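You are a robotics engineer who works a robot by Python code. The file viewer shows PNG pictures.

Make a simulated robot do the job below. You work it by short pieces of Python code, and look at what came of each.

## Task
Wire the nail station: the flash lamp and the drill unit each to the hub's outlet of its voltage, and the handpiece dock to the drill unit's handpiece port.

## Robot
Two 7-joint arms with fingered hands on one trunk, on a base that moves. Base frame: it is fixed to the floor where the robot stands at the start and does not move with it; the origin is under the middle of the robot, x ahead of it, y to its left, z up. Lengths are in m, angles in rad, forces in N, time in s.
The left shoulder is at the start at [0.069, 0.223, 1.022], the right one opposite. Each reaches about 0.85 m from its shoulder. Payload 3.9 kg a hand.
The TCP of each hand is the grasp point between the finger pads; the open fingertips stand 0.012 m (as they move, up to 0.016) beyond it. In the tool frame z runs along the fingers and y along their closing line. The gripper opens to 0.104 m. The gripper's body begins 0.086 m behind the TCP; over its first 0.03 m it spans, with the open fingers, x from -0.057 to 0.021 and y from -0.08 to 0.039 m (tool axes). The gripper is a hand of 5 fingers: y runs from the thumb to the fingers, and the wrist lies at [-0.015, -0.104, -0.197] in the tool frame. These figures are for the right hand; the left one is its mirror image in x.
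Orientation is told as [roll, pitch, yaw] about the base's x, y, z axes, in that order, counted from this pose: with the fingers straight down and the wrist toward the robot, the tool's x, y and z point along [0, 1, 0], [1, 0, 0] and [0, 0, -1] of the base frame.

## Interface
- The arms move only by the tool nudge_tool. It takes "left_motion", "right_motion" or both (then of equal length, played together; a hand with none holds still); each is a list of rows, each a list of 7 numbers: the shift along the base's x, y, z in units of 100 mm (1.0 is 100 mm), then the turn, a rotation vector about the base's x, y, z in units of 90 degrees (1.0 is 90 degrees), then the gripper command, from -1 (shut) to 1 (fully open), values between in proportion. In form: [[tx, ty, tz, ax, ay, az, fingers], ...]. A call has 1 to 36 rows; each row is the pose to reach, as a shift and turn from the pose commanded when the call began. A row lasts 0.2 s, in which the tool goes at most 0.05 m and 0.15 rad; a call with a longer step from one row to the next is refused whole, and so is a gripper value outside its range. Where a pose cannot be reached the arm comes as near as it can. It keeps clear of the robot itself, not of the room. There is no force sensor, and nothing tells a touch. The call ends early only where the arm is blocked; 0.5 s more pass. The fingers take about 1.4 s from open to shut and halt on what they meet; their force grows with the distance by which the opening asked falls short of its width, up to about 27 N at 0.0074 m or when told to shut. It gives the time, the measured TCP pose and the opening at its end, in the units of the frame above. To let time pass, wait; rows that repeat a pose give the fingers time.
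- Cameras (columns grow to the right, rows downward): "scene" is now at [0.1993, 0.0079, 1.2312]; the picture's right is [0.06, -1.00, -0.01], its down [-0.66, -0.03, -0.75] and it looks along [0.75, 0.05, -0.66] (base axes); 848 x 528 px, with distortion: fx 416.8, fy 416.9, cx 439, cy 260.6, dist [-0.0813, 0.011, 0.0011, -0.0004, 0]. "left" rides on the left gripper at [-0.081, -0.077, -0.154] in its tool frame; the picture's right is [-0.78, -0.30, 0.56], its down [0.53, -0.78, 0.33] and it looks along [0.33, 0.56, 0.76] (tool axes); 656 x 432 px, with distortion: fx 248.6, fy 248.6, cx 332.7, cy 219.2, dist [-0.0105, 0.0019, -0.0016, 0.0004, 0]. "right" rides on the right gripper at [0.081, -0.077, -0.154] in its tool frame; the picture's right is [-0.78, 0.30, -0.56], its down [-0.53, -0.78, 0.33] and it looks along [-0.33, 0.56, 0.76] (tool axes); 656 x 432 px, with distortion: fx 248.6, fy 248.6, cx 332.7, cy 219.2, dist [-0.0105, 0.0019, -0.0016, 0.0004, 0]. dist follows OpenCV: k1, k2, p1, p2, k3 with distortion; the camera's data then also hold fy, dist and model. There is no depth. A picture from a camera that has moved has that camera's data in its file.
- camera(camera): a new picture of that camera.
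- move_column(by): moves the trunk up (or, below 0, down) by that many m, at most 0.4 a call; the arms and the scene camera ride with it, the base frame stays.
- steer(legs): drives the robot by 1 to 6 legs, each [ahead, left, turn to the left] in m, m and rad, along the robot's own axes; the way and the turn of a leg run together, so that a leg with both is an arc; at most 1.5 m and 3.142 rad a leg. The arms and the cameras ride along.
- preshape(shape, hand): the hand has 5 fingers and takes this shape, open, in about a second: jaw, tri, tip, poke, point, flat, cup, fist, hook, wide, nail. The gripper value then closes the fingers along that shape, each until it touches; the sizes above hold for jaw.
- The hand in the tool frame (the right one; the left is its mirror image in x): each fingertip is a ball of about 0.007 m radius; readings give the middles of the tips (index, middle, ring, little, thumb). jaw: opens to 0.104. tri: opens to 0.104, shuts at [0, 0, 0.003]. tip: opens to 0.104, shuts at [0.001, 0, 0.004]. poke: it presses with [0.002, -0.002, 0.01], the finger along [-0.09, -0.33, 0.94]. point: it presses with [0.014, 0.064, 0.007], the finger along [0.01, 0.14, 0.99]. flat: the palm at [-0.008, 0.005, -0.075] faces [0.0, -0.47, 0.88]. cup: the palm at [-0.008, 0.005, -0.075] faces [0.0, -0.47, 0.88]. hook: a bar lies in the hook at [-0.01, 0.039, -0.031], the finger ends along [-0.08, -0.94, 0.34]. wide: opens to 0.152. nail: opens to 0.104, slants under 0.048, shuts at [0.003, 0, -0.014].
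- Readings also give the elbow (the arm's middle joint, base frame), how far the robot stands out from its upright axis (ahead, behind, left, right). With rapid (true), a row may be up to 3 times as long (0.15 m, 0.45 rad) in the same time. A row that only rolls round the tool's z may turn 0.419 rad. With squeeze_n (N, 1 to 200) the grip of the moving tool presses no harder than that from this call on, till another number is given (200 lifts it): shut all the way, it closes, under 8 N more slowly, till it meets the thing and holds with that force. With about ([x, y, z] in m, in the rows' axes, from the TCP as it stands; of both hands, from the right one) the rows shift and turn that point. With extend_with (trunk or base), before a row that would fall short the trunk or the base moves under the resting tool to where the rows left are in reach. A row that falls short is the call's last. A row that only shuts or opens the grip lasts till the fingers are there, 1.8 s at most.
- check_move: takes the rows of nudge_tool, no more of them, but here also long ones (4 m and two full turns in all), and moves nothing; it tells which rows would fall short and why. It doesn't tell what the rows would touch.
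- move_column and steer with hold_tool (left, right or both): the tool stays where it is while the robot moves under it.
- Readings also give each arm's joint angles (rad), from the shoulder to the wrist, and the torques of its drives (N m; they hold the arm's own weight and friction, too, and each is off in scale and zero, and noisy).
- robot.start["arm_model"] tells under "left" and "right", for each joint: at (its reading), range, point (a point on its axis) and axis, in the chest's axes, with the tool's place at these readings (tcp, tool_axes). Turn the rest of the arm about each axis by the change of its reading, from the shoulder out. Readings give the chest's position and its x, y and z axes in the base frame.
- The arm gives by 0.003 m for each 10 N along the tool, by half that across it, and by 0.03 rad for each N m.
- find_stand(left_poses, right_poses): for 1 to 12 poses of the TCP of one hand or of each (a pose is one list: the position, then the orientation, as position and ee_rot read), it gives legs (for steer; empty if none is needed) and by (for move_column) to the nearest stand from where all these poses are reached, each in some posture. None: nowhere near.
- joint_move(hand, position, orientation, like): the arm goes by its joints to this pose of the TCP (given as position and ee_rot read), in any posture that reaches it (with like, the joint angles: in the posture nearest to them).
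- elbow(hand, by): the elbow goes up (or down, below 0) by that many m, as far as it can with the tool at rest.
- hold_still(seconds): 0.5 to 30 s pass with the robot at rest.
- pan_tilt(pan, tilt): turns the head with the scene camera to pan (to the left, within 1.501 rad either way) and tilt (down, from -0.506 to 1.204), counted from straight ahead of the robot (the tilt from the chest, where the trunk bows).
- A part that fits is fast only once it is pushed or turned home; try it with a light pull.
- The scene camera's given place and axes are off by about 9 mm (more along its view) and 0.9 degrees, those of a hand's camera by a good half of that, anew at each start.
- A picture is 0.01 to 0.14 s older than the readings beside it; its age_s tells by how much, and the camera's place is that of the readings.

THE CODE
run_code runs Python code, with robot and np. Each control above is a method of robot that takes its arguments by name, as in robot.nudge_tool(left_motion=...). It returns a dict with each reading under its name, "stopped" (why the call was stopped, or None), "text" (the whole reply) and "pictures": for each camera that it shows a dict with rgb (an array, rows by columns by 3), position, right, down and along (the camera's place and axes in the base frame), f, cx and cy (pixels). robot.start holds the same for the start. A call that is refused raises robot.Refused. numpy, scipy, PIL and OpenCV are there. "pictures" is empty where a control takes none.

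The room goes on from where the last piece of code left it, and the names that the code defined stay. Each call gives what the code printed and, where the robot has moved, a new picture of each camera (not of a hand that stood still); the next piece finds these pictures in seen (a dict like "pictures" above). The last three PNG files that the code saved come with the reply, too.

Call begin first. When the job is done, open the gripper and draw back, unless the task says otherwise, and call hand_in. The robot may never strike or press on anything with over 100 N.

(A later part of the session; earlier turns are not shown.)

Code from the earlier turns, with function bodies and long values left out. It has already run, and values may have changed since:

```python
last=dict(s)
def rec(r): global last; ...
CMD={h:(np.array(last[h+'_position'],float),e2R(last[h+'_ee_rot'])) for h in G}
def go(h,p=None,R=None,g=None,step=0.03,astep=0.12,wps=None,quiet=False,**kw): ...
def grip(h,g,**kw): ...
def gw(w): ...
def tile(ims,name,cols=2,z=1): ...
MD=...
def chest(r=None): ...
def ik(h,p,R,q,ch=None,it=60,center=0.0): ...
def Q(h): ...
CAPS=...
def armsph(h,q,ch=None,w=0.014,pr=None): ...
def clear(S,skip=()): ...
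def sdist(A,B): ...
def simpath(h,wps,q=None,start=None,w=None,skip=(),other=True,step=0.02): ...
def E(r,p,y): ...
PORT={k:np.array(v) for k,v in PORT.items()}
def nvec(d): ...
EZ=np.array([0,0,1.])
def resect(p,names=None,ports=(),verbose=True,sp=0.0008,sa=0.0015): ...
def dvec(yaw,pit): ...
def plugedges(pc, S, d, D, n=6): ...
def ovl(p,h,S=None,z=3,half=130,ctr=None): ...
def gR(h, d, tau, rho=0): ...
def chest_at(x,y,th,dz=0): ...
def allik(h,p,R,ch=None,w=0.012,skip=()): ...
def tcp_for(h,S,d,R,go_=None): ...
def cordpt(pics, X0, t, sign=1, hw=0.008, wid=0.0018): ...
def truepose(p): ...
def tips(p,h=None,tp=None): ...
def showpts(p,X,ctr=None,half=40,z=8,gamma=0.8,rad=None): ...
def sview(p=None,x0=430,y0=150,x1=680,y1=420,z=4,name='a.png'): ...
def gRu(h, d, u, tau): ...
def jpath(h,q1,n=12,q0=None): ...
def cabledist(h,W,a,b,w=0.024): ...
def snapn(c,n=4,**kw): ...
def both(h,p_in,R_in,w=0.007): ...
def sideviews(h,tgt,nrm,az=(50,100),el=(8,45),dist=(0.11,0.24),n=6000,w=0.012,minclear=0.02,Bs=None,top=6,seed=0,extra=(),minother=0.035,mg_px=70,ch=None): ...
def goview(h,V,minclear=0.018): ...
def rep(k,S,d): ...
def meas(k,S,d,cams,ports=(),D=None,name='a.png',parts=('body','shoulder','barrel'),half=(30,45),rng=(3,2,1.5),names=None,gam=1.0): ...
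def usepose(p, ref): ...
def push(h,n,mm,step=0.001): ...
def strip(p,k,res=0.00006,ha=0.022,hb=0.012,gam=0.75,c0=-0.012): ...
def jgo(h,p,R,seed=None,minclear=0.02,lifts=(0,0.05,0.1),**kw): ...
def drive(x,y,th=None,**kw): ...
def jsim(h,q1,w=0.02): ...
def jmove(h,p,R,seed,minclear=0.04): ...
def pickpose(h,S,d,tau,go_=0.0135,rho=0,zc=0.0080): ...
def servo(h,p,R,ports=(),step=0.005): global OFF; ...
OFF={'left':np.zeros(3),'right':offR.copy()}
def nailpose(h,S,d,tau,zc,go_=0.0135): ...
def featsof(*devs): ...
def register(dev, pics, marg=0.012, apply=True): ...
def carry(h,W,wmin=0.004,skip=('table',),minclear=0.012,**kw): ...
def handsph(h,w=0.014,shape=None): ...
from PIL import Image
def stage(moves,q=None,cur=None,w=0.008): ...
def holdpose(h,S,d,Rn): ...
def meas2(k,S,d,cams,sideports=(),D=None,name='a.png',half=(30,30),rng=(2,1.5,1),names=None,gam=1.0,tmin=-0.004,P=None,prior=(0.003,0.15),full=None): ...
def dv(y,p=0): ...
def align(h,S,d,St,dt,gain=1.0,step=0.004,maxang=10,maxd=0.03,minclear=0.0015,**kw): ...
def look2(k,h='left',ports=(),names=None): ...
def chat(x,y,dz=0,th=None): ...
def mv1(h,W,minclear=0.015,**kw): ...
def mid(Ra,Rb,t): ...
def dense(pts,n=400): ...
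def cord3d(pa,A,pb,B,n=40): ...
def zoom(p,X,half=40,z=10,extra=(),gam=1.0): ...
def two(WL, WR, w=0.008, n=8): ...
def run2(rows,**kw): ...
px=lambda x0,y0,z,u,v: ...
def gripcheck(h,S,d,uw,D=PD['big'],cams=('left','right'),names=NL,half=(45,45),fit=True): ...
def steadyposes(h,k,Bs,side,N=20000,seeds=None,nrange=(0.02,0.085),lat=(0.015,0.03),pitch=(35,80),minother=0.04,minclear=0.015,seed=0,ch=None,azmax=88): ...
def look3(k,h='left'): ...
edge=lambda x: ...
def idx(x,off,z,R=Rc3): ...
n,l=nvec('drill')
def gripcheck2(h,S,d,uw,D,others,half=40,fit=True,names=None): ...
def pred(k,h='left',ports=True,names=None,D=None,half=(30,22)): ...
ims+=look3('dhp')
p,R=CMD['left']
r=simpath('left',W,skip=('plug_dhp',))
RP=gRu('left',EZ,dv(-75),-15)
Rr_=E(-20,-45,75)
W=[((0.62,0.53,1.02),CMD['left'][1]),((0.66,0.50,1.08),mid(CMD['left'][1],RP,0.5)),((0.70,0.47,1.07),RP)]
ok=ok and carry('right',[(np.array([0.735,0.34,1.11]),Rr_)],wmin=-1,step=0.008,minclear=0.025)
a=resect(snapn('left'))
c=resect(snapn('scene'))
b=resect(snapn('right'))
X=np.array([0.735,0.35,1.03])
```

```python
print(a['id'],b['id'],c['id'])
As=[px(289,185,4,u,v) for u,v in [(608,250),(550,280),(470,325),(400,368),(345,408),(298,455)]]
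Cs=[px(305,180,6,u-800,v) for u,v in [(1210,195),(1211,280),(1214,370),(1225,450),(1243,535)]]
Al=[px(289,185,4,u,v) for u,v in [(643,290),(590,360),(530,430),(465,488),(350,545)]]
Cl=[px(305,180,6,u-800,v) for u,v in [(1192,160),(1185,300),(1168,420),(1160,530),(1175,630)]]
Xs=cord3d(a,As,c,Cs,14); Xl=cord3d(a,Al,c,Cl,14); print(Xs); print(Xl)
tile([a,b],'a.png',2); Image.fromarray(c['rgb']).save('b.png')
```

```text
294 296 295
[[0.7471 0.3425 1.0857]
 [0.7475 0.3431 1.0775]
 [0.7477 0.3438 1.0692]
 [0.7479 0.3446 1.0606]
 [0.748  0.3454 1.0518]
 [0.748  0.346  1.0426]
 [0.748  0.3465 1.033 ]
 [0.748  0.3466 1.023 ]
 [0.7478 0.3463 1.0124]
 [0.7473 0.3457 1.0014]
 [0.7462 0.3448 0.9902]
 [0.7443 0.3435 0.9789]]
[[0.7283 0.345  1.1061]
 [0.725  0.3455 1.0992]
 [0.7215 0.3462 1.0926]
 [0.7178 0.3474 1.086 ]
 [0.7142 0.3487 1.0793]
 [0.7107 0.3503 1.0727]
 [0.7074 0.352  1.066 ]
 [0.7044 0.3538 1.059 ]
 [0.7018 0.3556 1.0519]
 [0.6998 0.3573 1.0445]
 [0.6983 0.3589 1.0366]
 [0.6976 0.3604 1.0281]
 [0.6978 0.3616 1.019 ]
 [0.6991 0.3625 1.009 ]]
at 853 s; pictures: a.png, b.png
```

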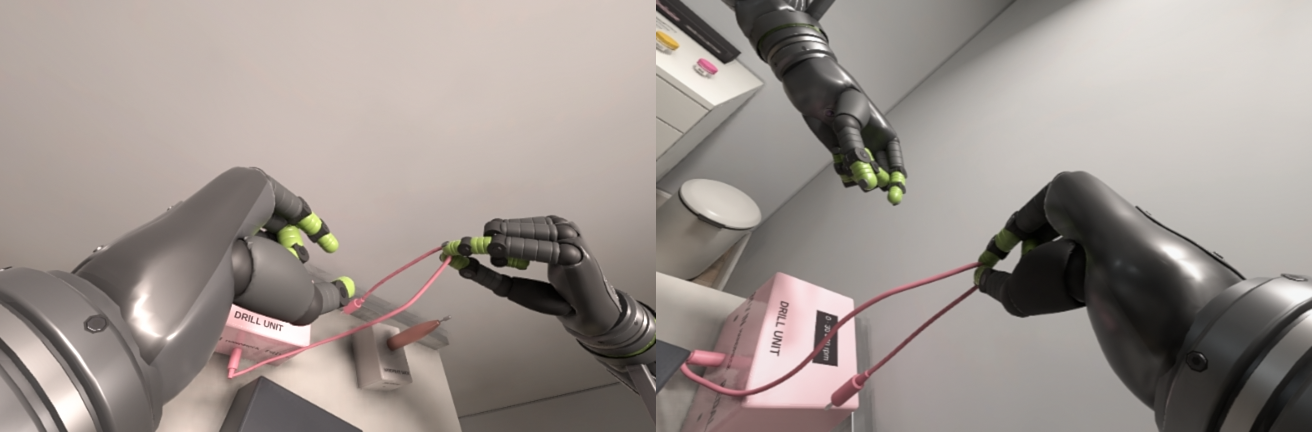

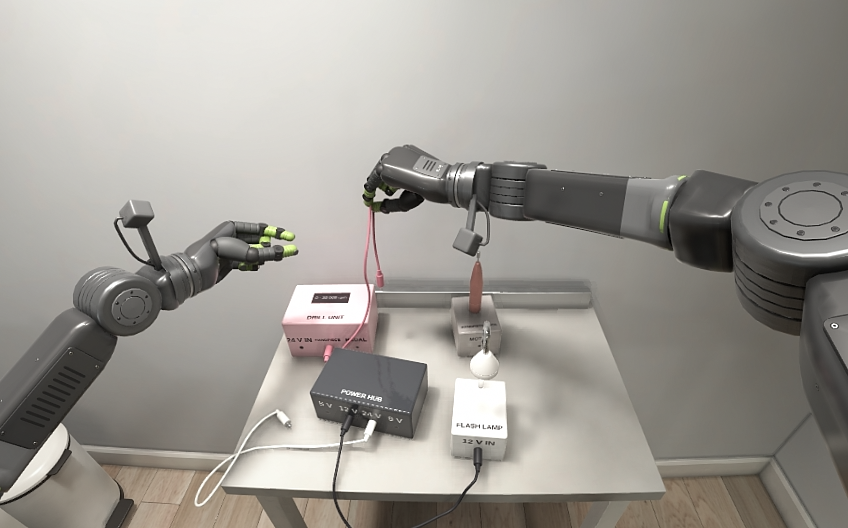

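```python
Cp=np.array([0.748,0.3461,1.040]); 
F=np.array(last['left_fingertips']); print(F, last['left_grip_width'])
m=(F[0]+F[4])/2
pT=Cp-RP@m+RP[:,2]*0.0015-OFF['left']*0
W=[(pT-RP[:,2]*0.09,RP),(pT-RP[:,2]*0.025,RP)]
print(simpath('left',W+[(pT,RP)]))
mv1('left',W)
a=resect(snapn('left')); b=resect(snapn('right')); c=resect(snapn('scene'))
tp=tips(a); print(tp, tp.mean(0))
tile([zoom(a,Cp,60,6,extra=list(tp)+list(Xs)),zoom(b,Cp,60,6,extra=list(tp)+list(Xs))],'a.png',2)
tile([zoom(c,Cp,60,6,extra=list(tp)+list(Xs))],'b.png',1)
```

```text
[[-0.0014  0.0182  0.0041]
 [ 0.0084 -0.0026 -0.0466]
 [ 0.0248 -0.0067 -0.0546]
 [ 0.036  -0.0079 -0.0622]
 [ 0.0005 -0.0199  0.0035]] 0.0197
{'q': array([ 0.798 ,  0.4985, -0.5494,  1.5051,  0.836 , -0.5839,  1.359 ]), 'err': np.float64(0.0), 'clear': (0.087, 'wall', 13, 8), 'other': 0.048}
left at [0.7404 0.3716 1.0471] rpy [-75.    0.1  15. ] err mm [-1.6 -0.3  0.5] deg [-0.   0.1 -0. ] w 0.0197
resect 297 left 2 max px 0.05 TkC [-0.1  0.7 -0.6] [-0.09  0.    0.02]
resect 298 right 5 max px 0.12 Tdhp [ 0.6  0.9 -0.5] [-0.05 -0.05 -0.11]
resect 299 scene 17 max px 0.2 TlD [-0.1  0.8  0.2] [0.05 0.03 0.03]
[[0.7579 0.3711 1.0482]
 [0.7208 0.3623 1.0466]] [0.7394 0.3667 1.0474]
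at 855 s; pictures: scene, left, a.png, b.png
```

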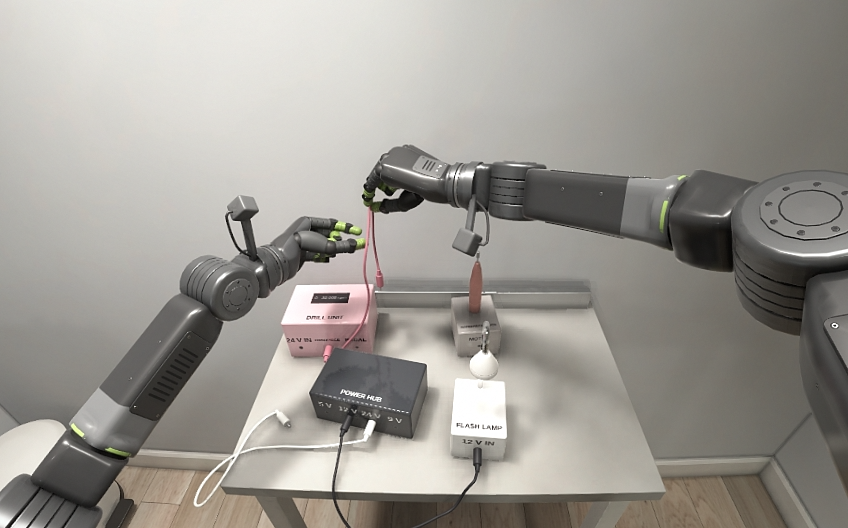

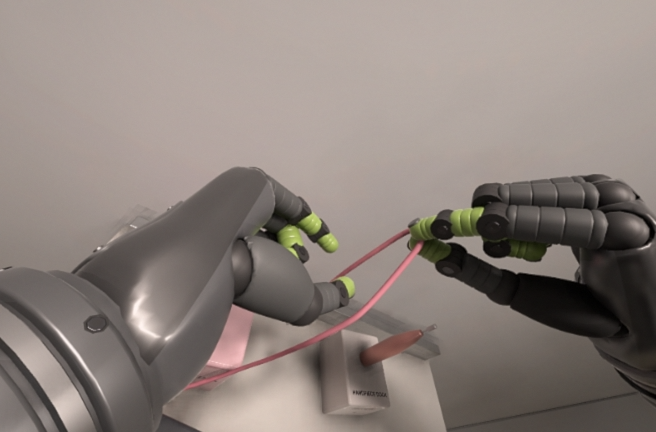

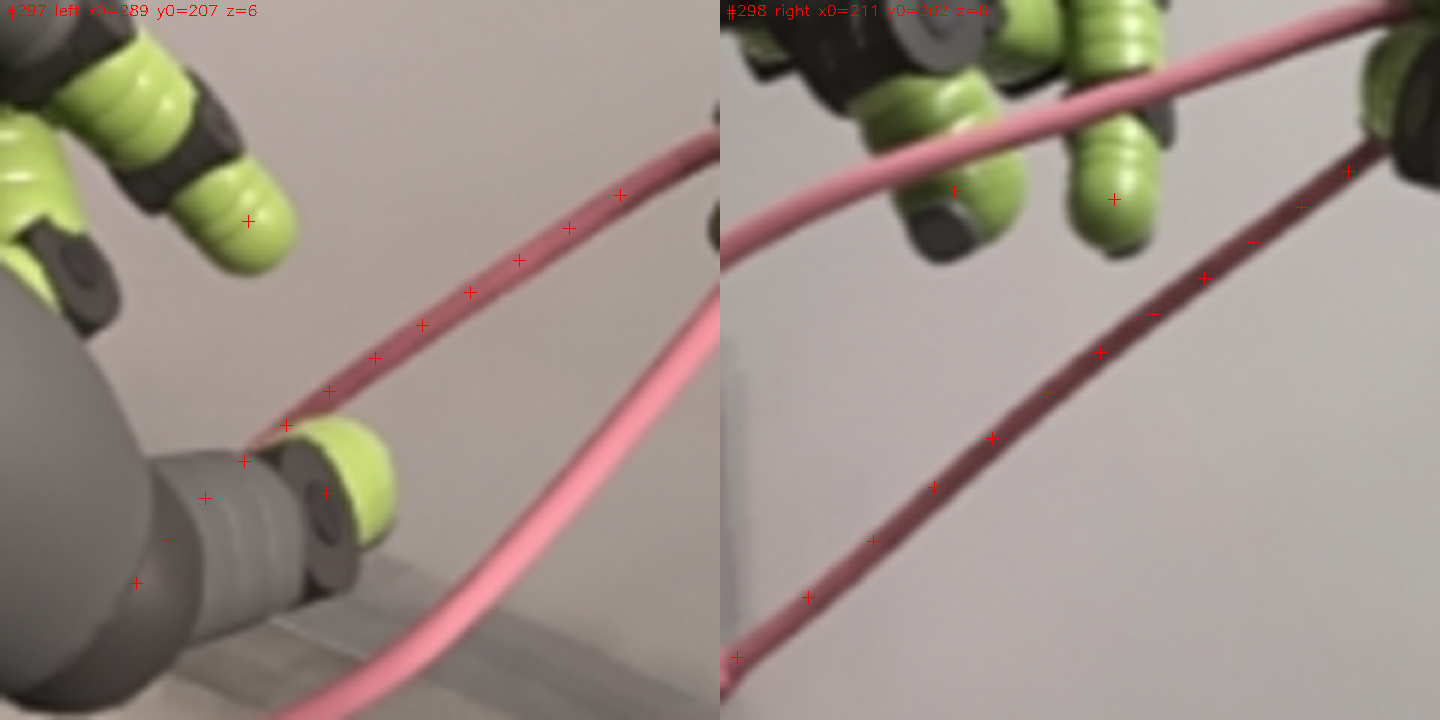

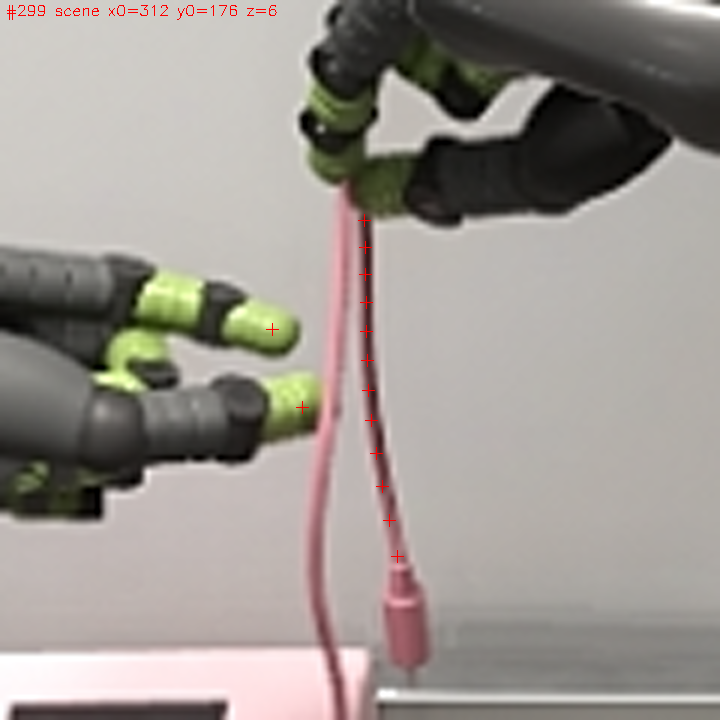

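```python
ch=chest(); print(ch[0], last['robot x, y, heading'])
n_,l_=nvec('dock')
for Lf in (0.095,0.105):
  for tl in (-30,-40,-50):
    for yawL in (-75,-55):
      pL=np.array([0.58,0.40,1.14]); RL=gRu('left',EZ,dv(yawL),tl)
      qL,eL=ik('left',pL,RL,Q('left'),ch,center=0.05); SL=armsph('left',qL,ch,0.003)
      S=pL-EZ*Lf; o=[]
      for yr in (-15,10,35):
        RR=gRu('right',-EZ,dv(yr),25); pR=tcp_for('right',S,-EZ,RR,0.0135)
        qR,eR=ik('right',pR,RR,Q('right'),ch,center=0.05,it=200); SR=armsph('right',qR,ch,0.024)
        o.append((yr,round(eR,3),round(sdist(SL,SR),3),clear(SR)[:2],qR.round(2)))
      print(Lf,tl,yawL,round(eL,3),qL.round(2)); 
      for x in o: print('    ',x)
print(MD['right']['rng'].T)
```

```text
[0.0543 0.3322 1.1799] [0.0691, 0.3282, -0.14]
0.095 -30 -75 0.0 [ 0.84  0.84 -0.43  2.23  0.86 -1.23  1.72]
     (-15, np.float64(0.0), 0.004, (0.131, 'arc'), array([ 1.53,  0.12, -1.57,  1.89,  0.3 , -1.23,  0.13]))
     (10, np.float64(0.0), 0.009, (0.1012, 'shade'), array([ 1.55,  0.34, -1.58,  1.9 ,  0.53, -0.63, -0.21]))
     (35, np.float64(0.0), 0.013, (0.0309, 'arc'), array([ 1.84,  0.37, -1.95,  1.68, -0.04,  0.19,  0.44]))
0.095 -30 -55 0.0 [ 0.88  0.62 -0.5   2.35  0.41 -1.67  1.97]
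     (-15, np.float64(0.0), 0.003, (0.131, 'arc'), array([ 1.53,  0.12, -1.57,  1.89,  0.3 , -1.23,  0.13]))
     (10, np.float64(0.0), 0.006, (0.1012, 'shade'), array([ 1.55,  0.34, -1.58,  1.9 ,  0.53, -0.63, -0.21]))
     (35, np.float64(0.0), 0.009, (0.0309, 'arc'), array([ 1.84,  0.37, -1.95,  1.68, -0.04,  0.19,  0.44]))
0.095 -40 -75 0.0 [ 1.05  0.85 -0.58  2.19  0.92 -1.38  1.7 ]
     (-15, np.float64(0.0), 0.011, (0.131, 'arc'), array([ 1.53,  0.12, -1.57,  1.89,  0.3 , -1.23,  0.13]))
     (10, np.float64(0.0), 0.012, (0.1012, 'shade'), array([ 1.55,  0.34, -1.58,  1.9 ,  0.53, -0.63, -0.21]))
     (35, np.float64(0.0), 0.013, (0.0309, 'arc'), array([ 1.84,  0.37, -1.95,  1.68, -0.04,  0.19,  0.44]))
0.095 -40 -55 0.0 [ 1.12  0.7  -0.69  2.28  0.59 -1.77  2.03]
     (-15, np.float64(0.0), 0.007, (0.131, 'arc'), array([ 1.53,  0.12, -1.57,  1.89,  0.3 , -1.23,  0.13]))
     (10, np.float64(0.0), 0.012, (0.1012, 'shade'), array([ 1.55,  0.34, -1.58,  1.9 ,  0.53, -0.63, -0.21]))
     (35, np.float64(0.0), 0.012, (0.0309, 'arc'), array([ 1.84,  0.37, -1.95,  1.68, -0.04,  0.19,  0.44]))
0.095 -50 -75 0.0 [ 1.25  0.84 -0.76  2.14  0.98 -1.51  1.68]
     (-15, np.float64(0.0), 0.015, (0.131, 'arc'), array([ 1.53,  0.12, -1.57,  1.89,  0.3 , -1.23,  0.13]))
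     (10, np.float64(0.0), 0.014, (0.1012, 'shade'), array([ 1.55,  0.34, -1.58,  1.9 ,  0.53, -0.63, -0.21]))
     (35, np.float64(0.0), 0.013, (0.0309, 'arc'), array([ 1.84,  0.37, -1.95,  1.68, -0.04,  0.19,  0.44]))
0.095 -50 -55 0.0 [ 1.37  0.73 -0.9   2.19  0.78 -1.82  2.06]
     (-15, np.float64(0.0), 0.009, (0.131, 'arc'), array([ 1.53,  0.12, -1.57,  1.89,  0.3 , -1.23,  0.13]))
     (10, np.float64(0.0), 0.015, (0.1012, 'shade'), array([ 1.55,  0.34, -1.58,  1.9 ,  0.53, -0.63, -0.21]))
     (35, np.float64(0.0), 0.013, (0.0309, 'arc'), array([ 1.84,  0.37, -1.95,  1.68, -0.04,  0.19,  0.44]))
0.105 -30 -75 0.0 [ 0.84  0.84 -0.43  2.23  0.86 -1.23  1.72]
     (-15, np.float64(0.0), 0.013, (0.1242, 'arc'), array([ 1.49,  0.12, -1.57,  1.88,  0.27, -1.23,  0.12]))
     (10, np.float64(0.0), 0.019, (0.097, 'shade'), array([ 1.52,  0.34, -1.58,  1.9 ,  0.5 , -0.63, -0.22]))
     (35, np.float64(0.0), 0.021, (0.0254, 'shade'), array([ 1.82,  0.36, -1.95,  1.68, -0.03,  0.18,  0.41]))
0.105 -30 -55 0.0 [ 0.88  0.62 -0.5   2.35  0.41 -1.67  1.97]
     (-15, np.float64(0.0), 0.007, (0.1242, 'arc'), array([ 1.49,  0.12, -1.57,  1.88,  0.27, -1.23,  0.12]))
     (10, np.float64(0.0), 0.014, (0.097, 'shade'), array([ 1.52,  0.34, -1.58,  1.9 ,  0.5 , -0.63, -0.22]))
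     (35, np.float64(0.0), 0.019, (0.0254, 'shade'), array([ 1.82,  0.36, -1.95,  1.68, -0.03,  0.18,  0.41]))
0.105 -40 -75 0.0 [ 1.05  0.85 -0.58  2.19  0.92 -1.38  1.7 ]
     (-15, np.float64(0.0), 0.02, (0.1242, 'arc'), array([ 1.49,  0.12, -1.57,  1.88,  0.27, -1.23,  0.12]))
     (10, np.float64(0.0), 0.021, (0.097, 'shade'), array([ 1.52,  0.34, -1.58,  1.9 ,  0.5 , -0.63, -0.22]))
     (35, np.float64(0.0), 0.021, (0.0254, 'shade'), array([ 1.82,  0.36, -1.95,  1.68, -0.03,  0.18,  0.41]))
0.105 -40 -55 0.0 [ 1.12  0.7  -0.69  2.28  0.59 -1.77  2.03]
     (-15, np.float64(0.0), 0.009, (0.1242, 'arc'), array([ 1.49,  0.12, -1.57,  1.88,  0.27, -1.23,  0.12]))
     (10, np.float64(0.0), 0.021, (0.097, 'shade'), array([ 1.52,  0.34, -1.58,  1.9 ,  0.5 , -0.63, -0.22]))
     (35, np.float64(0.0), 0.022, (0.0254, 'shade'), array([ 1.82,  0.36, -1.95,  1.68, -0.03,  0.18,  0.41]))
0.105 -50 -75 0.0 [ 1.25  0.84 -0.76  2.14  0.98 -1.51  1.68]
     (-15, np.float64(0.0), 0.023, (0.1242, 'arc'), array([ 1.49,  0.12, -1.57,  1.88,  0.27, -1.23,  0.12]))
     (10, np.float64(0.0), 0.022, (0.097, 'shade'), array([ 1.52,  0.34, -1.58,  1.9 ,  0.5 , -0.63, -0.22]))
     (35, np.float64(0.0), 0.02, (0.0254, 'shade'), array([ 1.82,  0.36, -1.95,  1.68, -0.03,  0.18,  0.41]))
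0.105 -50 -55 0.0 [ 1.37  0.73 -0.9   2.19  0.78 -1.82  2.06]
     (-15, np.float64(0.0), 0.014, (0.1242, 'arc'), array([ 1.49,  0.12, -1.57,  1.88,  0.27, -1.23,  0.12]))
     (10, np.float64(0.0), 0.023, (0.097, 'shade'), array([ 1.52,  0.34, -1.58,  1.9 ,  0.5 , -0.63, -0.22]))
     (35, np.float64(0.0), 0.021, (0.0254, 'shade'), array([ 1.82,  0.36, -1.95,  1.68, -0.03,  0.18,  0.41]))
[[-1.1519 -0.4014 -2.5656  0.0349 -2.8623 -2.0071 -3.002 ]
 [ 2.9671  2.5656  2.5656  2.5133  2.8623  2.0071  3.002 ]]
at 855 s; pictures: none, as the robot has not moved
```

```python
Cp=np.array([0.748,0.3452,1.054]); tgt=Cp+RP[:,2]*0.0015
p1=CMD['left'][0]+(tgt-tp.mean(0))
W=[(p1-RP[:,2]*0.02,RP),(p1,RP)]
r=simpath('left',W); print(r)
if r['other']>0.015:
    go('left',wps=W,step=0.008)
    a=resect(snapn('left')); b=resect(snapn('right')); c=resect(snapn('scene'))
    tp=tips(a); print(tp, tp.mean(0)-tgt)
    tile([zoom(a,Cp,40,9,extra=list(tp)+list(Xs)),zoom(b,Cp,40,9,extra=list(tp)+list(Xs))],'a.png',2)
    tile([zoom(c,Cp,50,7,extra=list(tp)+list(Xs))],'b.png',1)
```

```text
{'q': array([ 0.8236,  0.5027, -0.5487,  1.5077,  0.8429, -0.6067,  1.3686]), 'err': np.float64(0.0), 'clear': (0.0844, 'wall', 13, 1), 'other': 0.036}
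left at [0.7503 0.3472 1.0547] rpy [-75.    0.1  15. ] err mm [-0.7 -1.8  1.9] deg [-0.   0.1 -0. ] w 0.0197
resect 300 left 2 max px 0.04 TkD [ 0.3  0.8 -0.6] [-0.09  0.03 -0.01]
resect 301 right 5 max px 0.08 Tdhp [ 0.4  0.7 -0.5] [-0.05 -0.04 -0.09]
resect 302 scene 17 max px 0.2 TlD [-0.1  0.9  0.1] [0.05 0.03 0.03]
[[0.7683 0.3497 1.0555]
 [0.7312 0.3408 1.0539]] [0.0014 0.0015 0.0011]
at 856 s; pictures: scene, left, a.png, b.png
```

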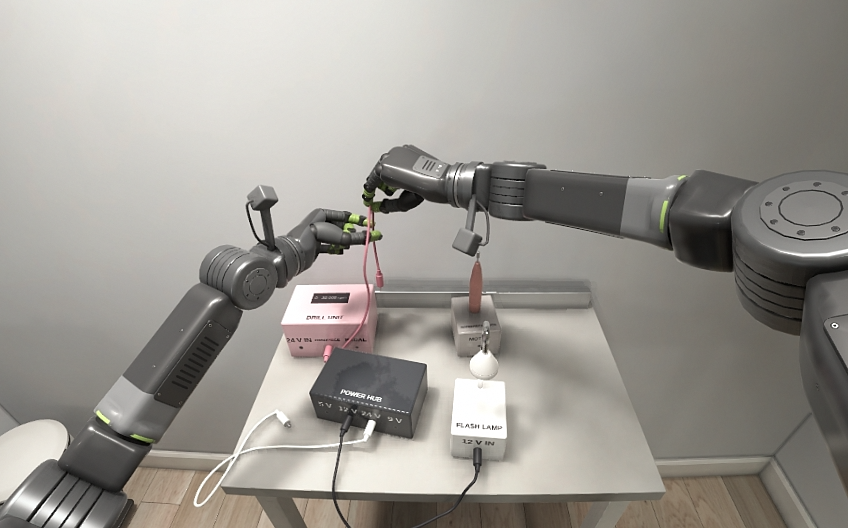

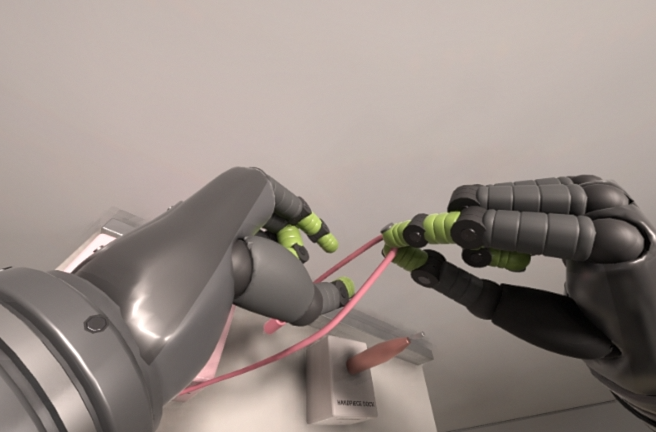

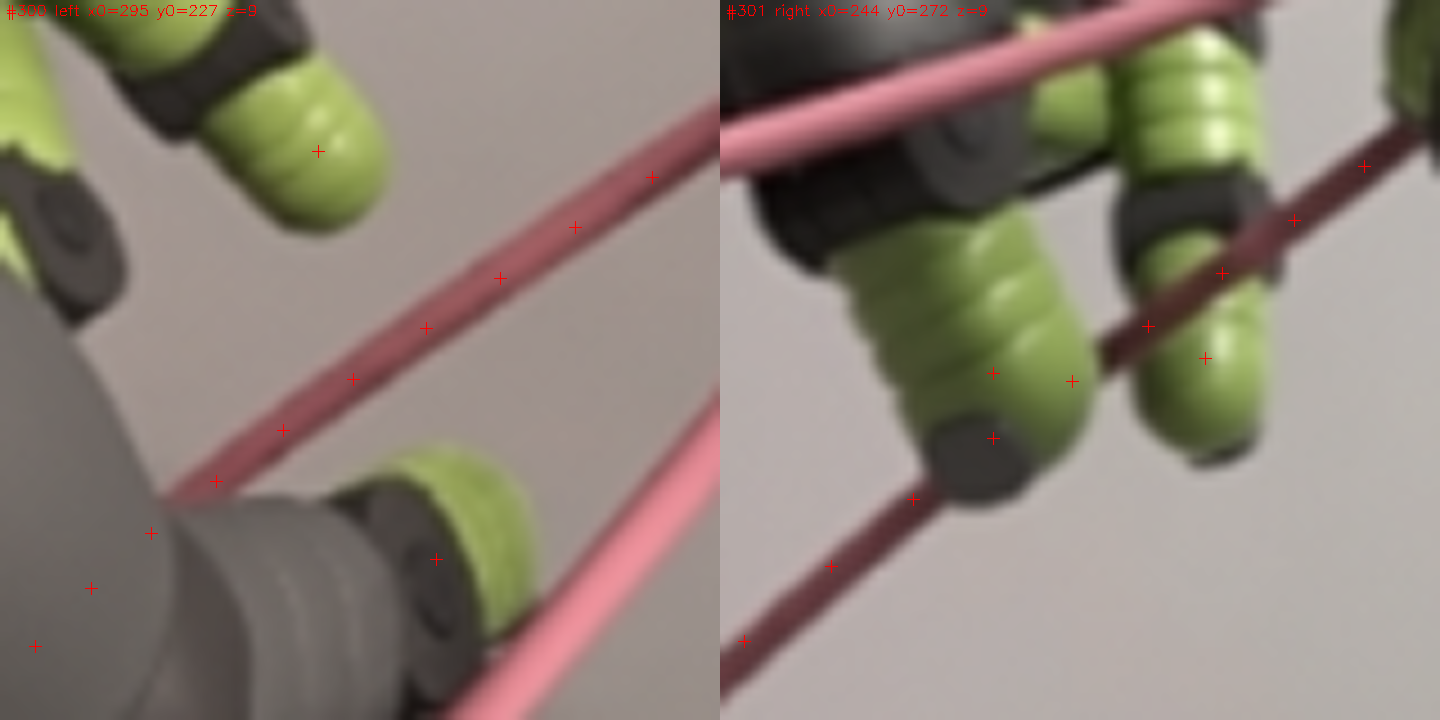

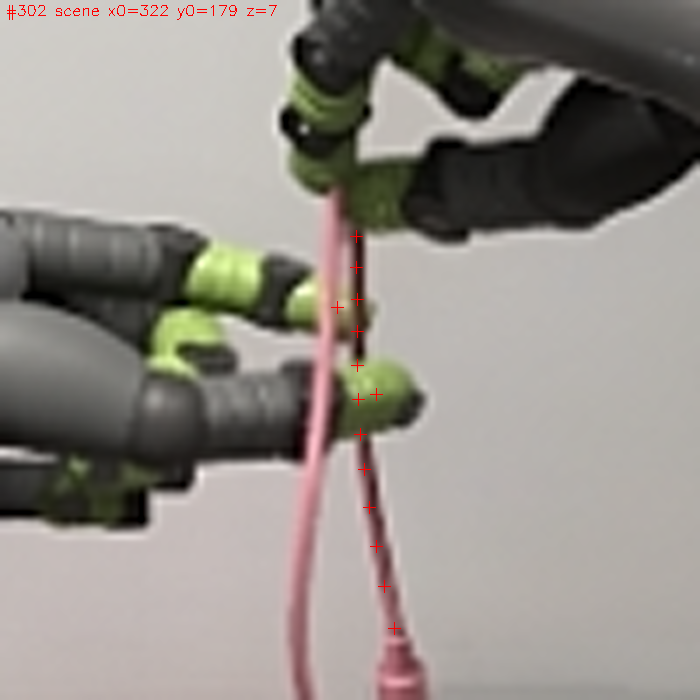

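```python
go('left',CMD['left'][0]+RP[:,2]*0.0012-RP[:,1]*0.001,step=0.002)
grip('left',-1,squeeze_n=10)
a=resect(snapn('left')); b=resect(snapn('right')); c=resect(snapn('scene'))
tp=tips(a); print(tp, last['left_fingertips'])
tile([zoom(a,Cp,40,9,extra=list(tp)),zoom(b,Cp,40,9,extra=list(tp))],'a.png',2)
tile([zoom(c,Cp,50,7,extra=list(tp))],'b.png',1)
```

```text
left at [0.7501 0.3478 1.0544] rpy [-75.    0.1  15. ] err mm [-0.2  0.2  1.9] deg [-0.   0.1 -0. ] w 0.0197
left at [0.7502 0.3479 1.0546] rpy [-75.    0.1  15. ] err mm [-0.1  0.3  2.1] deg [-0.   0.1 -0. ] w 0.0002
resect 303 left 2 max px 0.09 TkD [ 0.1  0.2 -0.4] [-0.04  0.02 -0.  ]
resect 304 right 5 max px 0.12 Tdhp [ 0.5  0.7 -0.5] [-0.06 -0.04 -0.09]
resect 305 scene 17 max px 0.19 TlD [-0.   1.   0.2] [0.06 0.02 0.03]
[[0.7573 0.3439 1.0532]
 [0.7431 0.3427 1.0517]] [[-0.002, 0.0071, 0.0049], [0.0084, -0.0026, -0.0466], [0.0248, -0.0067, -0.0546], [0.036, -0.0079, -0.0622], [0.0001, -0.0069, 0.0029]]
at 859 s; pictures: scene, left, a.png, b.png
```

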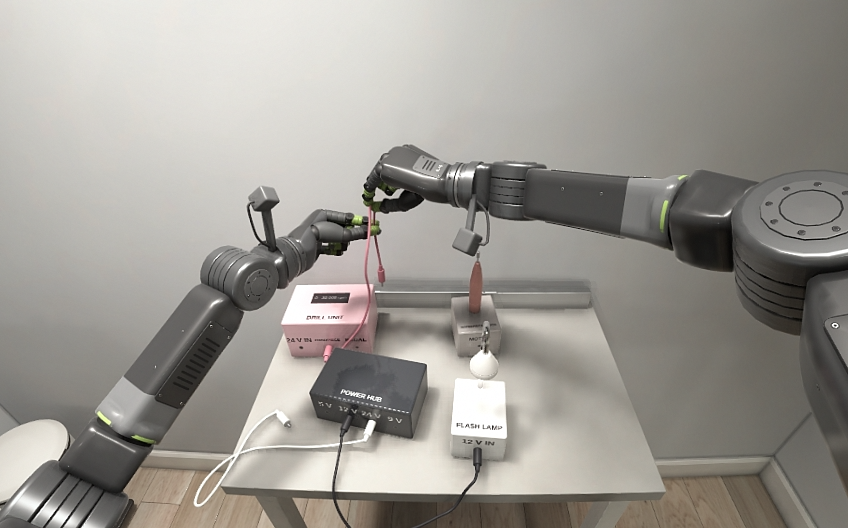

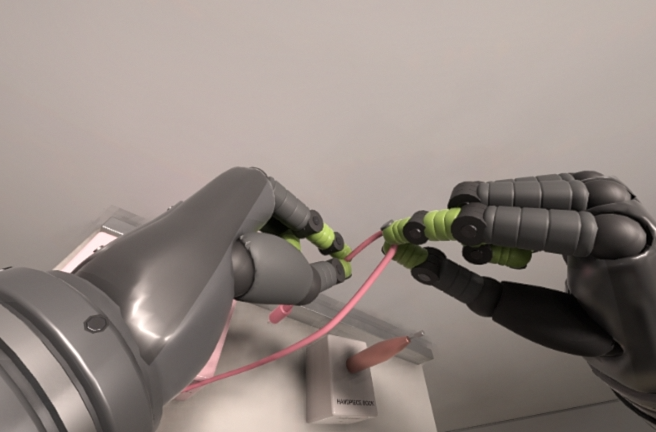

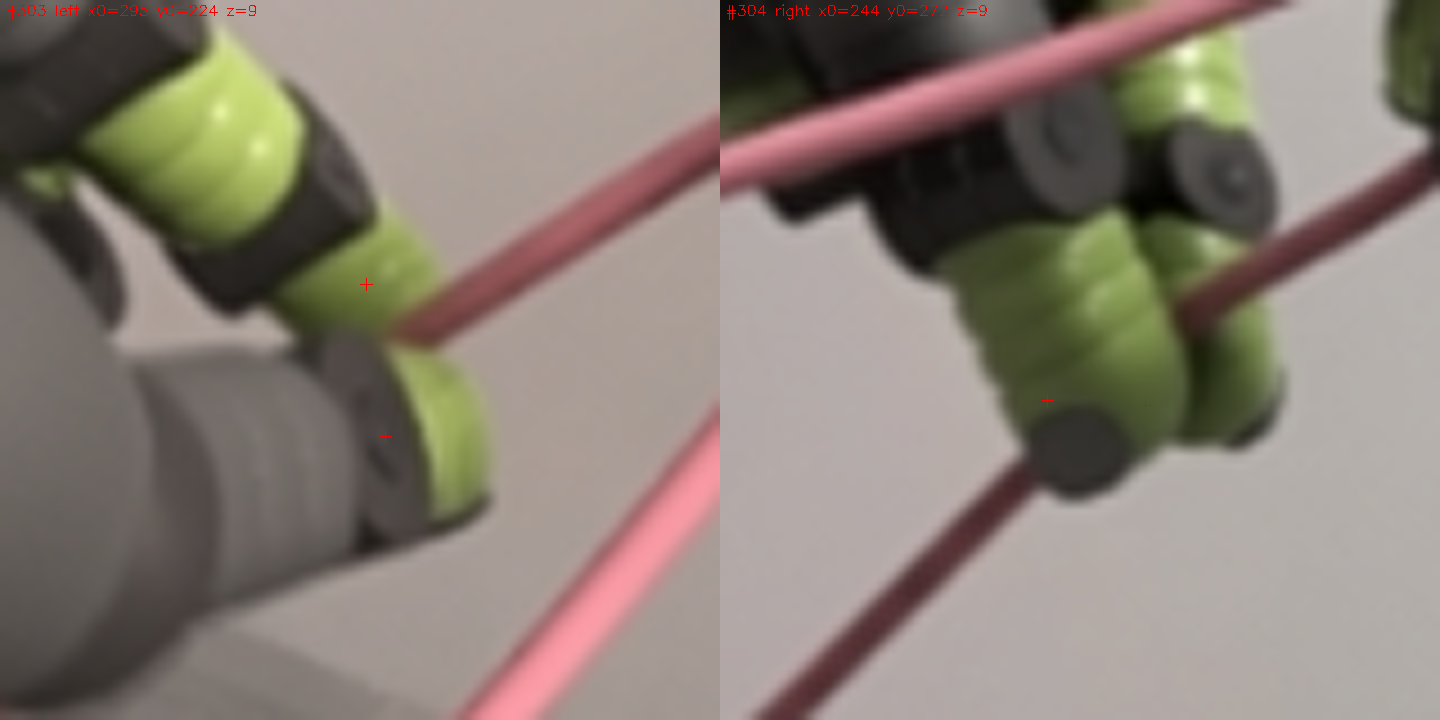

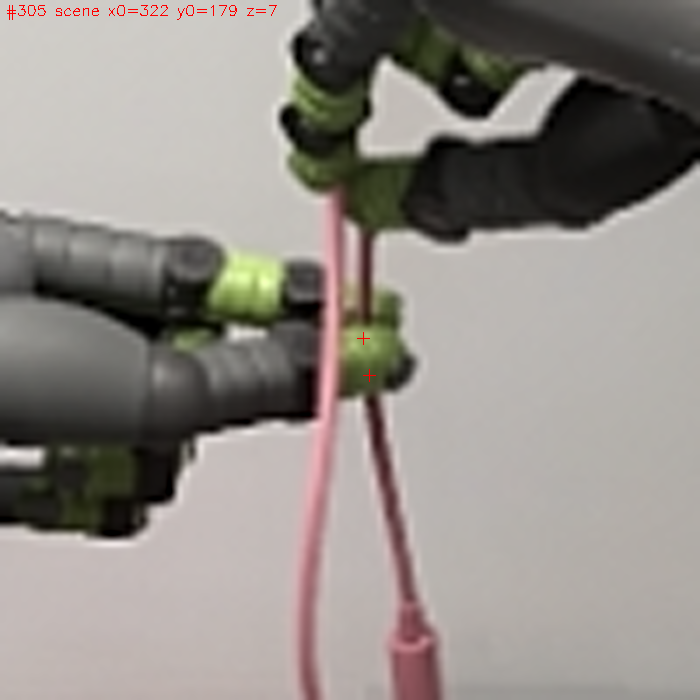

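```python
print(last['right_grip_width'])
grip('right',gw(0.024))
R=CMD['right'][1]; p=CMD['right'][0]
go('right',p-R[:,2]*0.02+np.array([0,0,-0.008]),step=0.005)
go('right',p-R[:,2]*0.06+np.array([0,-0.01,-0.02]),step=0.008)
print(last['left_grip_width'])
c=resect(snapn('scene')); a=resect(snapn('left'))
tile([zoom(c,Cp-EZ*0.04,80,5)],'b.png',1); Image.fromarray(a['rgb']).save('a.png')
```

```text
0.0015
right at [0.7343 0.3405 1.1104] rpy [-19.9 -45.1  74.9] err mm [-0.7  0.5  0.4] deg [ 0.1  0.  -0. ] w 0.0235
right at [0.7254 0.3279 1.1166] rpy [-20.1 -45.   74.9] err mm [ 0.4 -1.   1.3] deg [ 0.  -0.  -0.2] w 0.0234
right at [0.7032 0.298  1.1298] rpy [-19.9 -45.3  74.9] err mm [-1.7  1.2 -0.1] deg [ 0.3 -0.  -0.1] w 0.0234
0.0002
resect 306 scene 17 max px 0.26 TkC [-0.2  0.7 -0. ] [0.04 0.04 0.03]
resect 307 left 2 max px 0.08 TkD [ 0.2  0.2 -0.3] [-0.04  0.03 -0.01]
at 863 s; pictures: scene, right, b.png, a.png
```

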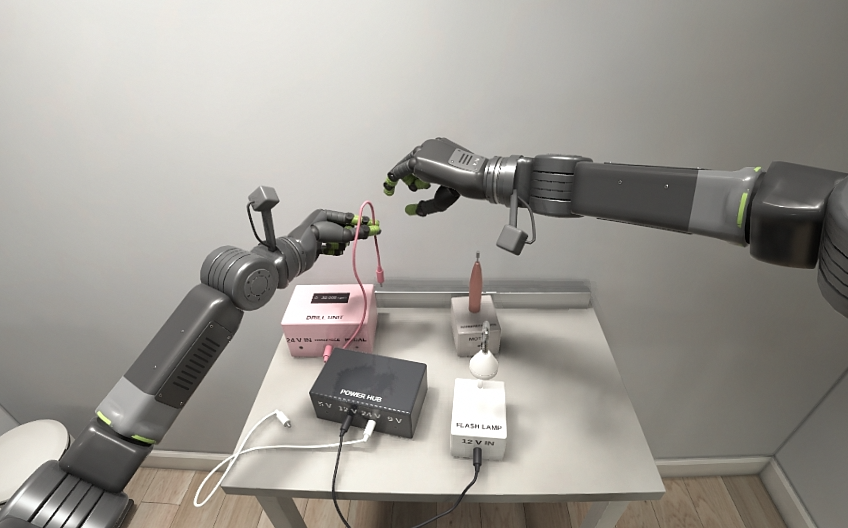

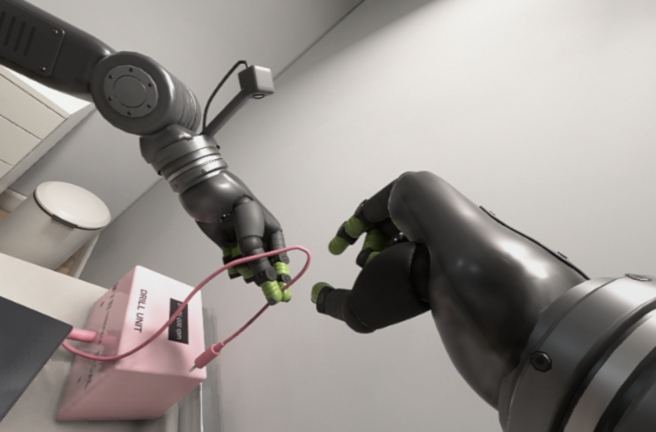

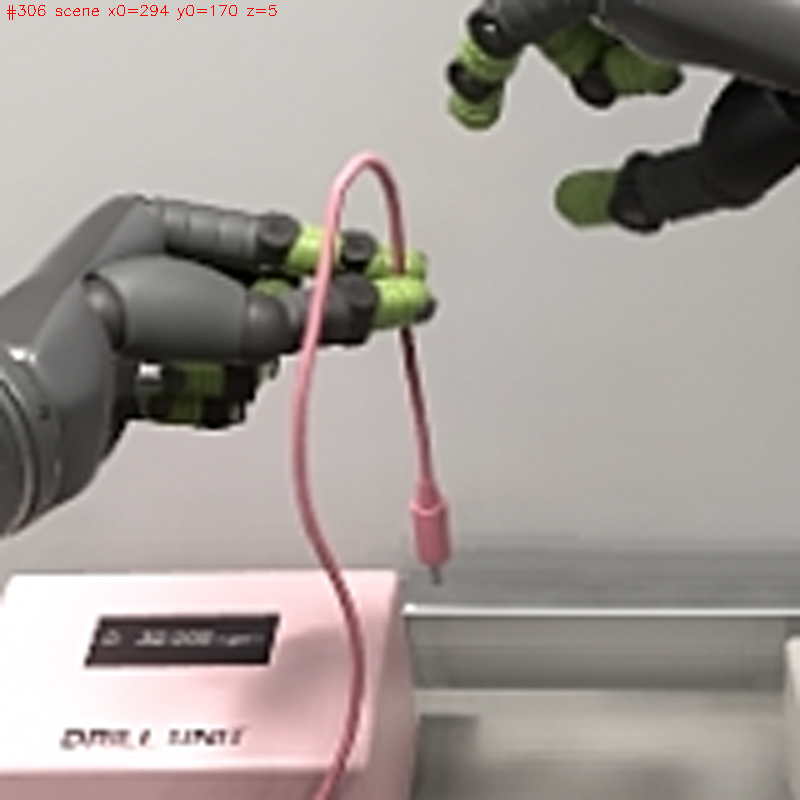

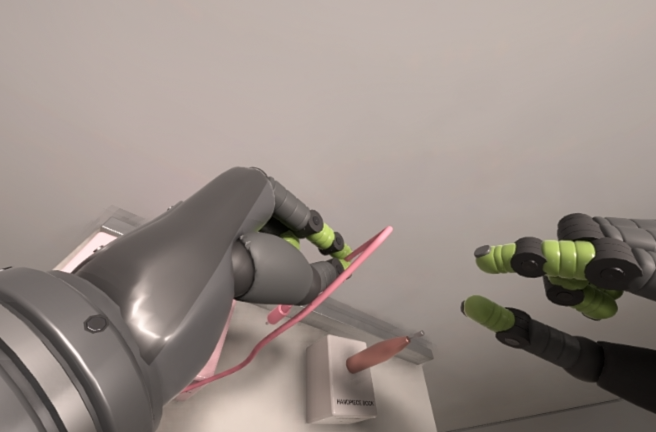

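```python
ch=chest(); n_,l_=nvec('dock'); lo,hi=MD['right']['rng'].T
print(last['stands out'])
for base in [(0.069,0.328,0),(0.11,0.30,0.05),(0.11,0.22,0.05)]:
  chh=chat(*base); print(base)
  for tau in (22,30):
    for rho in (30,45,60,75):
        R=gR('right',n_,tau,rho); p=tcp_for('right',PORT['dock'],n_,R,0.0135); o=[]
        for seed in ([1.5,0.5,-1.6,1.5,0.3,0.3,-2.5],[1.0,0.8,-1.0,1.5,-1.5,0.8,-1.0],[1.3,0.3,-1.6,1.5,1.5,-0.8,2.5]):
            q,e=ik('right',p,R,seed,chh,it=150,center=0.1)
            if e<0.002:
                S=armsph('right',q,chh,0.012); o.append((q.round(2).tolist(),clear(S,('dock',)),clear(S,('table',))[:2]))
        print(' ',tau,rho,o[:2])
```

```text
[0.692, 0.37, 0.449, 0.408]
(0.069, 0.328, 0)
  22 30 [([1.44, 0.29, -1.76, 1.19, -1.98, 1.21, -0.44], (-0.0309, 'arc', 33), (-0.0309, 'arc')), ([1.01, 0.21, -0.97, 1.19, 0.55, -1.56, 2.4], (-0.031, 'arc', 33), (-0.031, 'arc'))]
  22 45 [([1.36, 0.41, -1.64, 1.21, -1.86, 1.05, -0.56], (0.0114, 'table', 15), (0.0049, 'dock')), ([1.35, 0.41, -1.61, 1.21, -1.88, 1.06, -0.56], (0.0114, 'table', 15), (0.0049, 'dock'))]
  22 60 [([1.28, 0.49, -1.55, 1.18, -1.64, 0.89, -0.75], (0.0086, 'table', 14), (0.0049, 'dock')), ([1.23, 0.49, -1.45, 1.18, -1.71, 0.94, -0.76], (0.0086, 'table', 14), (0.0049, 'dock'))]
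  22 75 [([1.21, 0.52, -1.52, 1.08, -1.26, 0.77, -1.07], (-0.0028, 'table', 13), (0.0049, 'dock')), ([1.09, 0.5, -1.27, 1.08, -1.46, 0.89, -1.03], (-0.0028, 'table', 13), (0.0049, 'dock'))]
  30 30 [([1.44, 0.32, -1.81, 1.3, -2.13, 1.17, -0.21], (-0.052, 'arc', 33), (-0.052, 'arc')), ([0.78, 0.07, -0.62, 1.3, 0.13, -1.59, 2.29], (-0.052, 'arc', 33), (-0.052, 'arc'))]
  30 45 [([1.35, 0.45, -1.66, 1.33, -2.05, 1.0, -0.31], (-0.0014, 'arc', 33), (-0.0014, 'arc')), ([0.76, 0.16, -0.57, 1.33, 0.4, -1.47, 2.32], (-0.0014, 'arc', 33), (-0.0014, 'arc'))]
  30 60 [([1.27, 0.53, -1.57, 1.3, -1.84, 0.81, -0.47], (0.0084, 'table', 14), (0.0049, 'dock')), ([1.22, 0.53, -1.49, 1.3, -1.89, 0.85, -0.48], (0.0084, 'table', 14), (0.0049, 'dock'))]
  30 75 [([1.26, 0.57, -1.66, 1.23, -1.37, 0.58, -0.78], (-0.0032, 'table', 13), (0.0049, 'dock')), ([1.08, 0.56, -1.32, 1.23, -1.62, 0.75, -0.76], (-0.0032, 'table', 13), (0.0049, 'dock'))]
(0.11, 0.3, 0.05)
  22 30 [([1.36, 0.29, -1.8, 1.3, -2.1, 1.19, -0.27], (-0.0309, 'arc', 33), (-0.0309, 'arc')), ([0.75, 0.1, -0.74, 1.3, 0.24, -1.61, 2.32], (-0.031, 'arc', 33), (-0.031, 'arc'))]
  22 45 [([1.26, 0.42, -1.66, 1.33, -2.03, 1.01, -0.39], (0.0114, 'table', 15), (0.0049, 'dock')), ([0.72, 0.2, -0.7, 1.33, 0.51, -1.45, 2.32], (0.0114, 'table', 15), (0.0049, 'dock'))]
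  22 60 [([1.18, 0.51, -1.57, 1.3, -1.81, 0.81, -0.59], (0.0086, 'table', 14), (0.0049, 'dock')), ([1.13, 0.5, -1.49, 1.3, -1.86, 0.85, -0.6], (0.0086, 'table', 14), (0.0049, 'dock'))]
  22 75 [([1.15, 0.54, -1.62, 1.21, -1.33, 0.6, -0.97], (-0.0028, 'table', 13), (0.0049, 'dock')), ([0.98, 0.53, -1.31, 1.21, -1.57, 0.76, -0.94], (-0.0028, 'table', 13), (0.0049, 'dock'))]
  30 30 [([1.61, 0.16, -2.28, 1.39, 1.15, -0.91, -3.0], (-0.0519, 'arc', 33), (-0.0519, 'arc')), ([1.36, 0.3, -1.86, 1.39, -2.24, 1.17, -0.04], (-0.052, 'arc', 33), (-0.052, 'arc'))]
  30 45 [([1.61, 0.29, -2.29, 1.43, 1.18, -0.64, -3.0], (-0.0013, 'arc', 33), (-0.0013, 'arc')), ([1.25, 0.44, -1.7, 1.43, -2.21, 0.98, -0.13], (-0.0014, 'arc', 33), (-0.0014, 'arc'))]
  30 60 [([1.67, 0.28, -2.51, 1.41, 1.37, -0.2, -3.0], (0.0084, 'table', 14), (0.0049, 'dock')), ([1.11, 0.53, -1.52, 1.41, -2.08, 0.79, -0.31], (0.0084, 'table', 14), (0.0049, 'dock'))]
  30 75 [([1.49, 0.45, -2.27, 1.33, -0.81, 0.15, -0.99], (-0.0032, 'table', 13), (0.0049, 'dock')), ([0.97, 0.57, -1.36, 1.33, -1.78, 0.63, -0.63], (-0.0032, 'table', 13), (0.0049, 'dock'))]
(0.11, 0.22, 0.05)
  22 30 [([1.36, 0.08, -1.83, 1.17, -2.07, 1.22, -0.2], (-0.0309, 'arc', 33), (-0.0309, 'arc')), ([0.77, -0.09, -0.78, 1.18, 0.14, -1.61, 2.4], (-0.031, 'arc', 33), (-0.031, 'arc'))]
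  22 45 [([1.28, 0.23, -1.71, 1.26, -2.04, 1.03, -0.25], (0.0114, 'table', 15), (0.0049, 'dock')), ([0.71, -0.0, -0.68, 1.26, 0.34, -1.48, 2.36], (0.0114, 'table', 15), (0.0049, 'dock'))]
  22 60 [([1.17, 0.34, -1.57, 1.27, -1.94, 0.84, -0.41], (0.0086, 'table', 14), (0.0049, 'dock')), ([0.68, 0.1, -0.66, 1.27, 0.62, -1.31, 2.33], (0.0086, 'table', 14), (0.0049, 'dock'))]
  22 75 [([1.26, 0.38, -1.84, 1.22, -1.36, 0.46, -0.73], (-0.0028, 'table', 13), (0.0049, 'dock')), ([1.02, 0.39, -1.41, 1.22, -1.71, 0.7, -0.71], (-0.0028, 'table', 13), (0.0049, 'dock'))]
  30 30 [([1.53, 0.0, -2.17, 1.26, 1.16, -1.03, -3.0], (-0.0519, 'arc', 33), (-0.0519, 'arc')), ([1.36, 0.08, -1.89, 1.26, -2.2, 1.21, 0.03], (-0.052, 'arc', 33), (-0.052, 'arc'))]
  30 45 [([1.5, 0.15, -2.12, 1.34, 1.12, -0.8, -2.97], (-0.0013, 'arc', 33), (-0.0013, 'arc')), ([1.29, 0.24, -1.78, 1.34, -2.21, 1.01, 0.01], (-0.0014, 'arc', 33), (-0.0014, 'arc'))]
  30 60 [([1.54, 0.22, -2.25, 1.37, 1.19, -0.43, -2.91], (0.0084, 'table', 14), (0.0049, 'dock')), ([1.16, 0.36, -1.62, 1.37, -2.17, 0.81, -0.1], (0.0084, 'table', 14), (0.0049, 'dock'))]
  30 75 [([1.57, 0.2, -2.45, 1.32, 0.04, -0.0, -1.57], (-0.0032, 'table', 13), (0.0049, 'dock')), ([1.01, 0.42, -1.45, 1.32, -1.97, 0.62, -0.35], (-0.0032, 'table', 13), (0.0049, 'dock'))]
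at 863 s; pictures: none, as the robot has not moved
```

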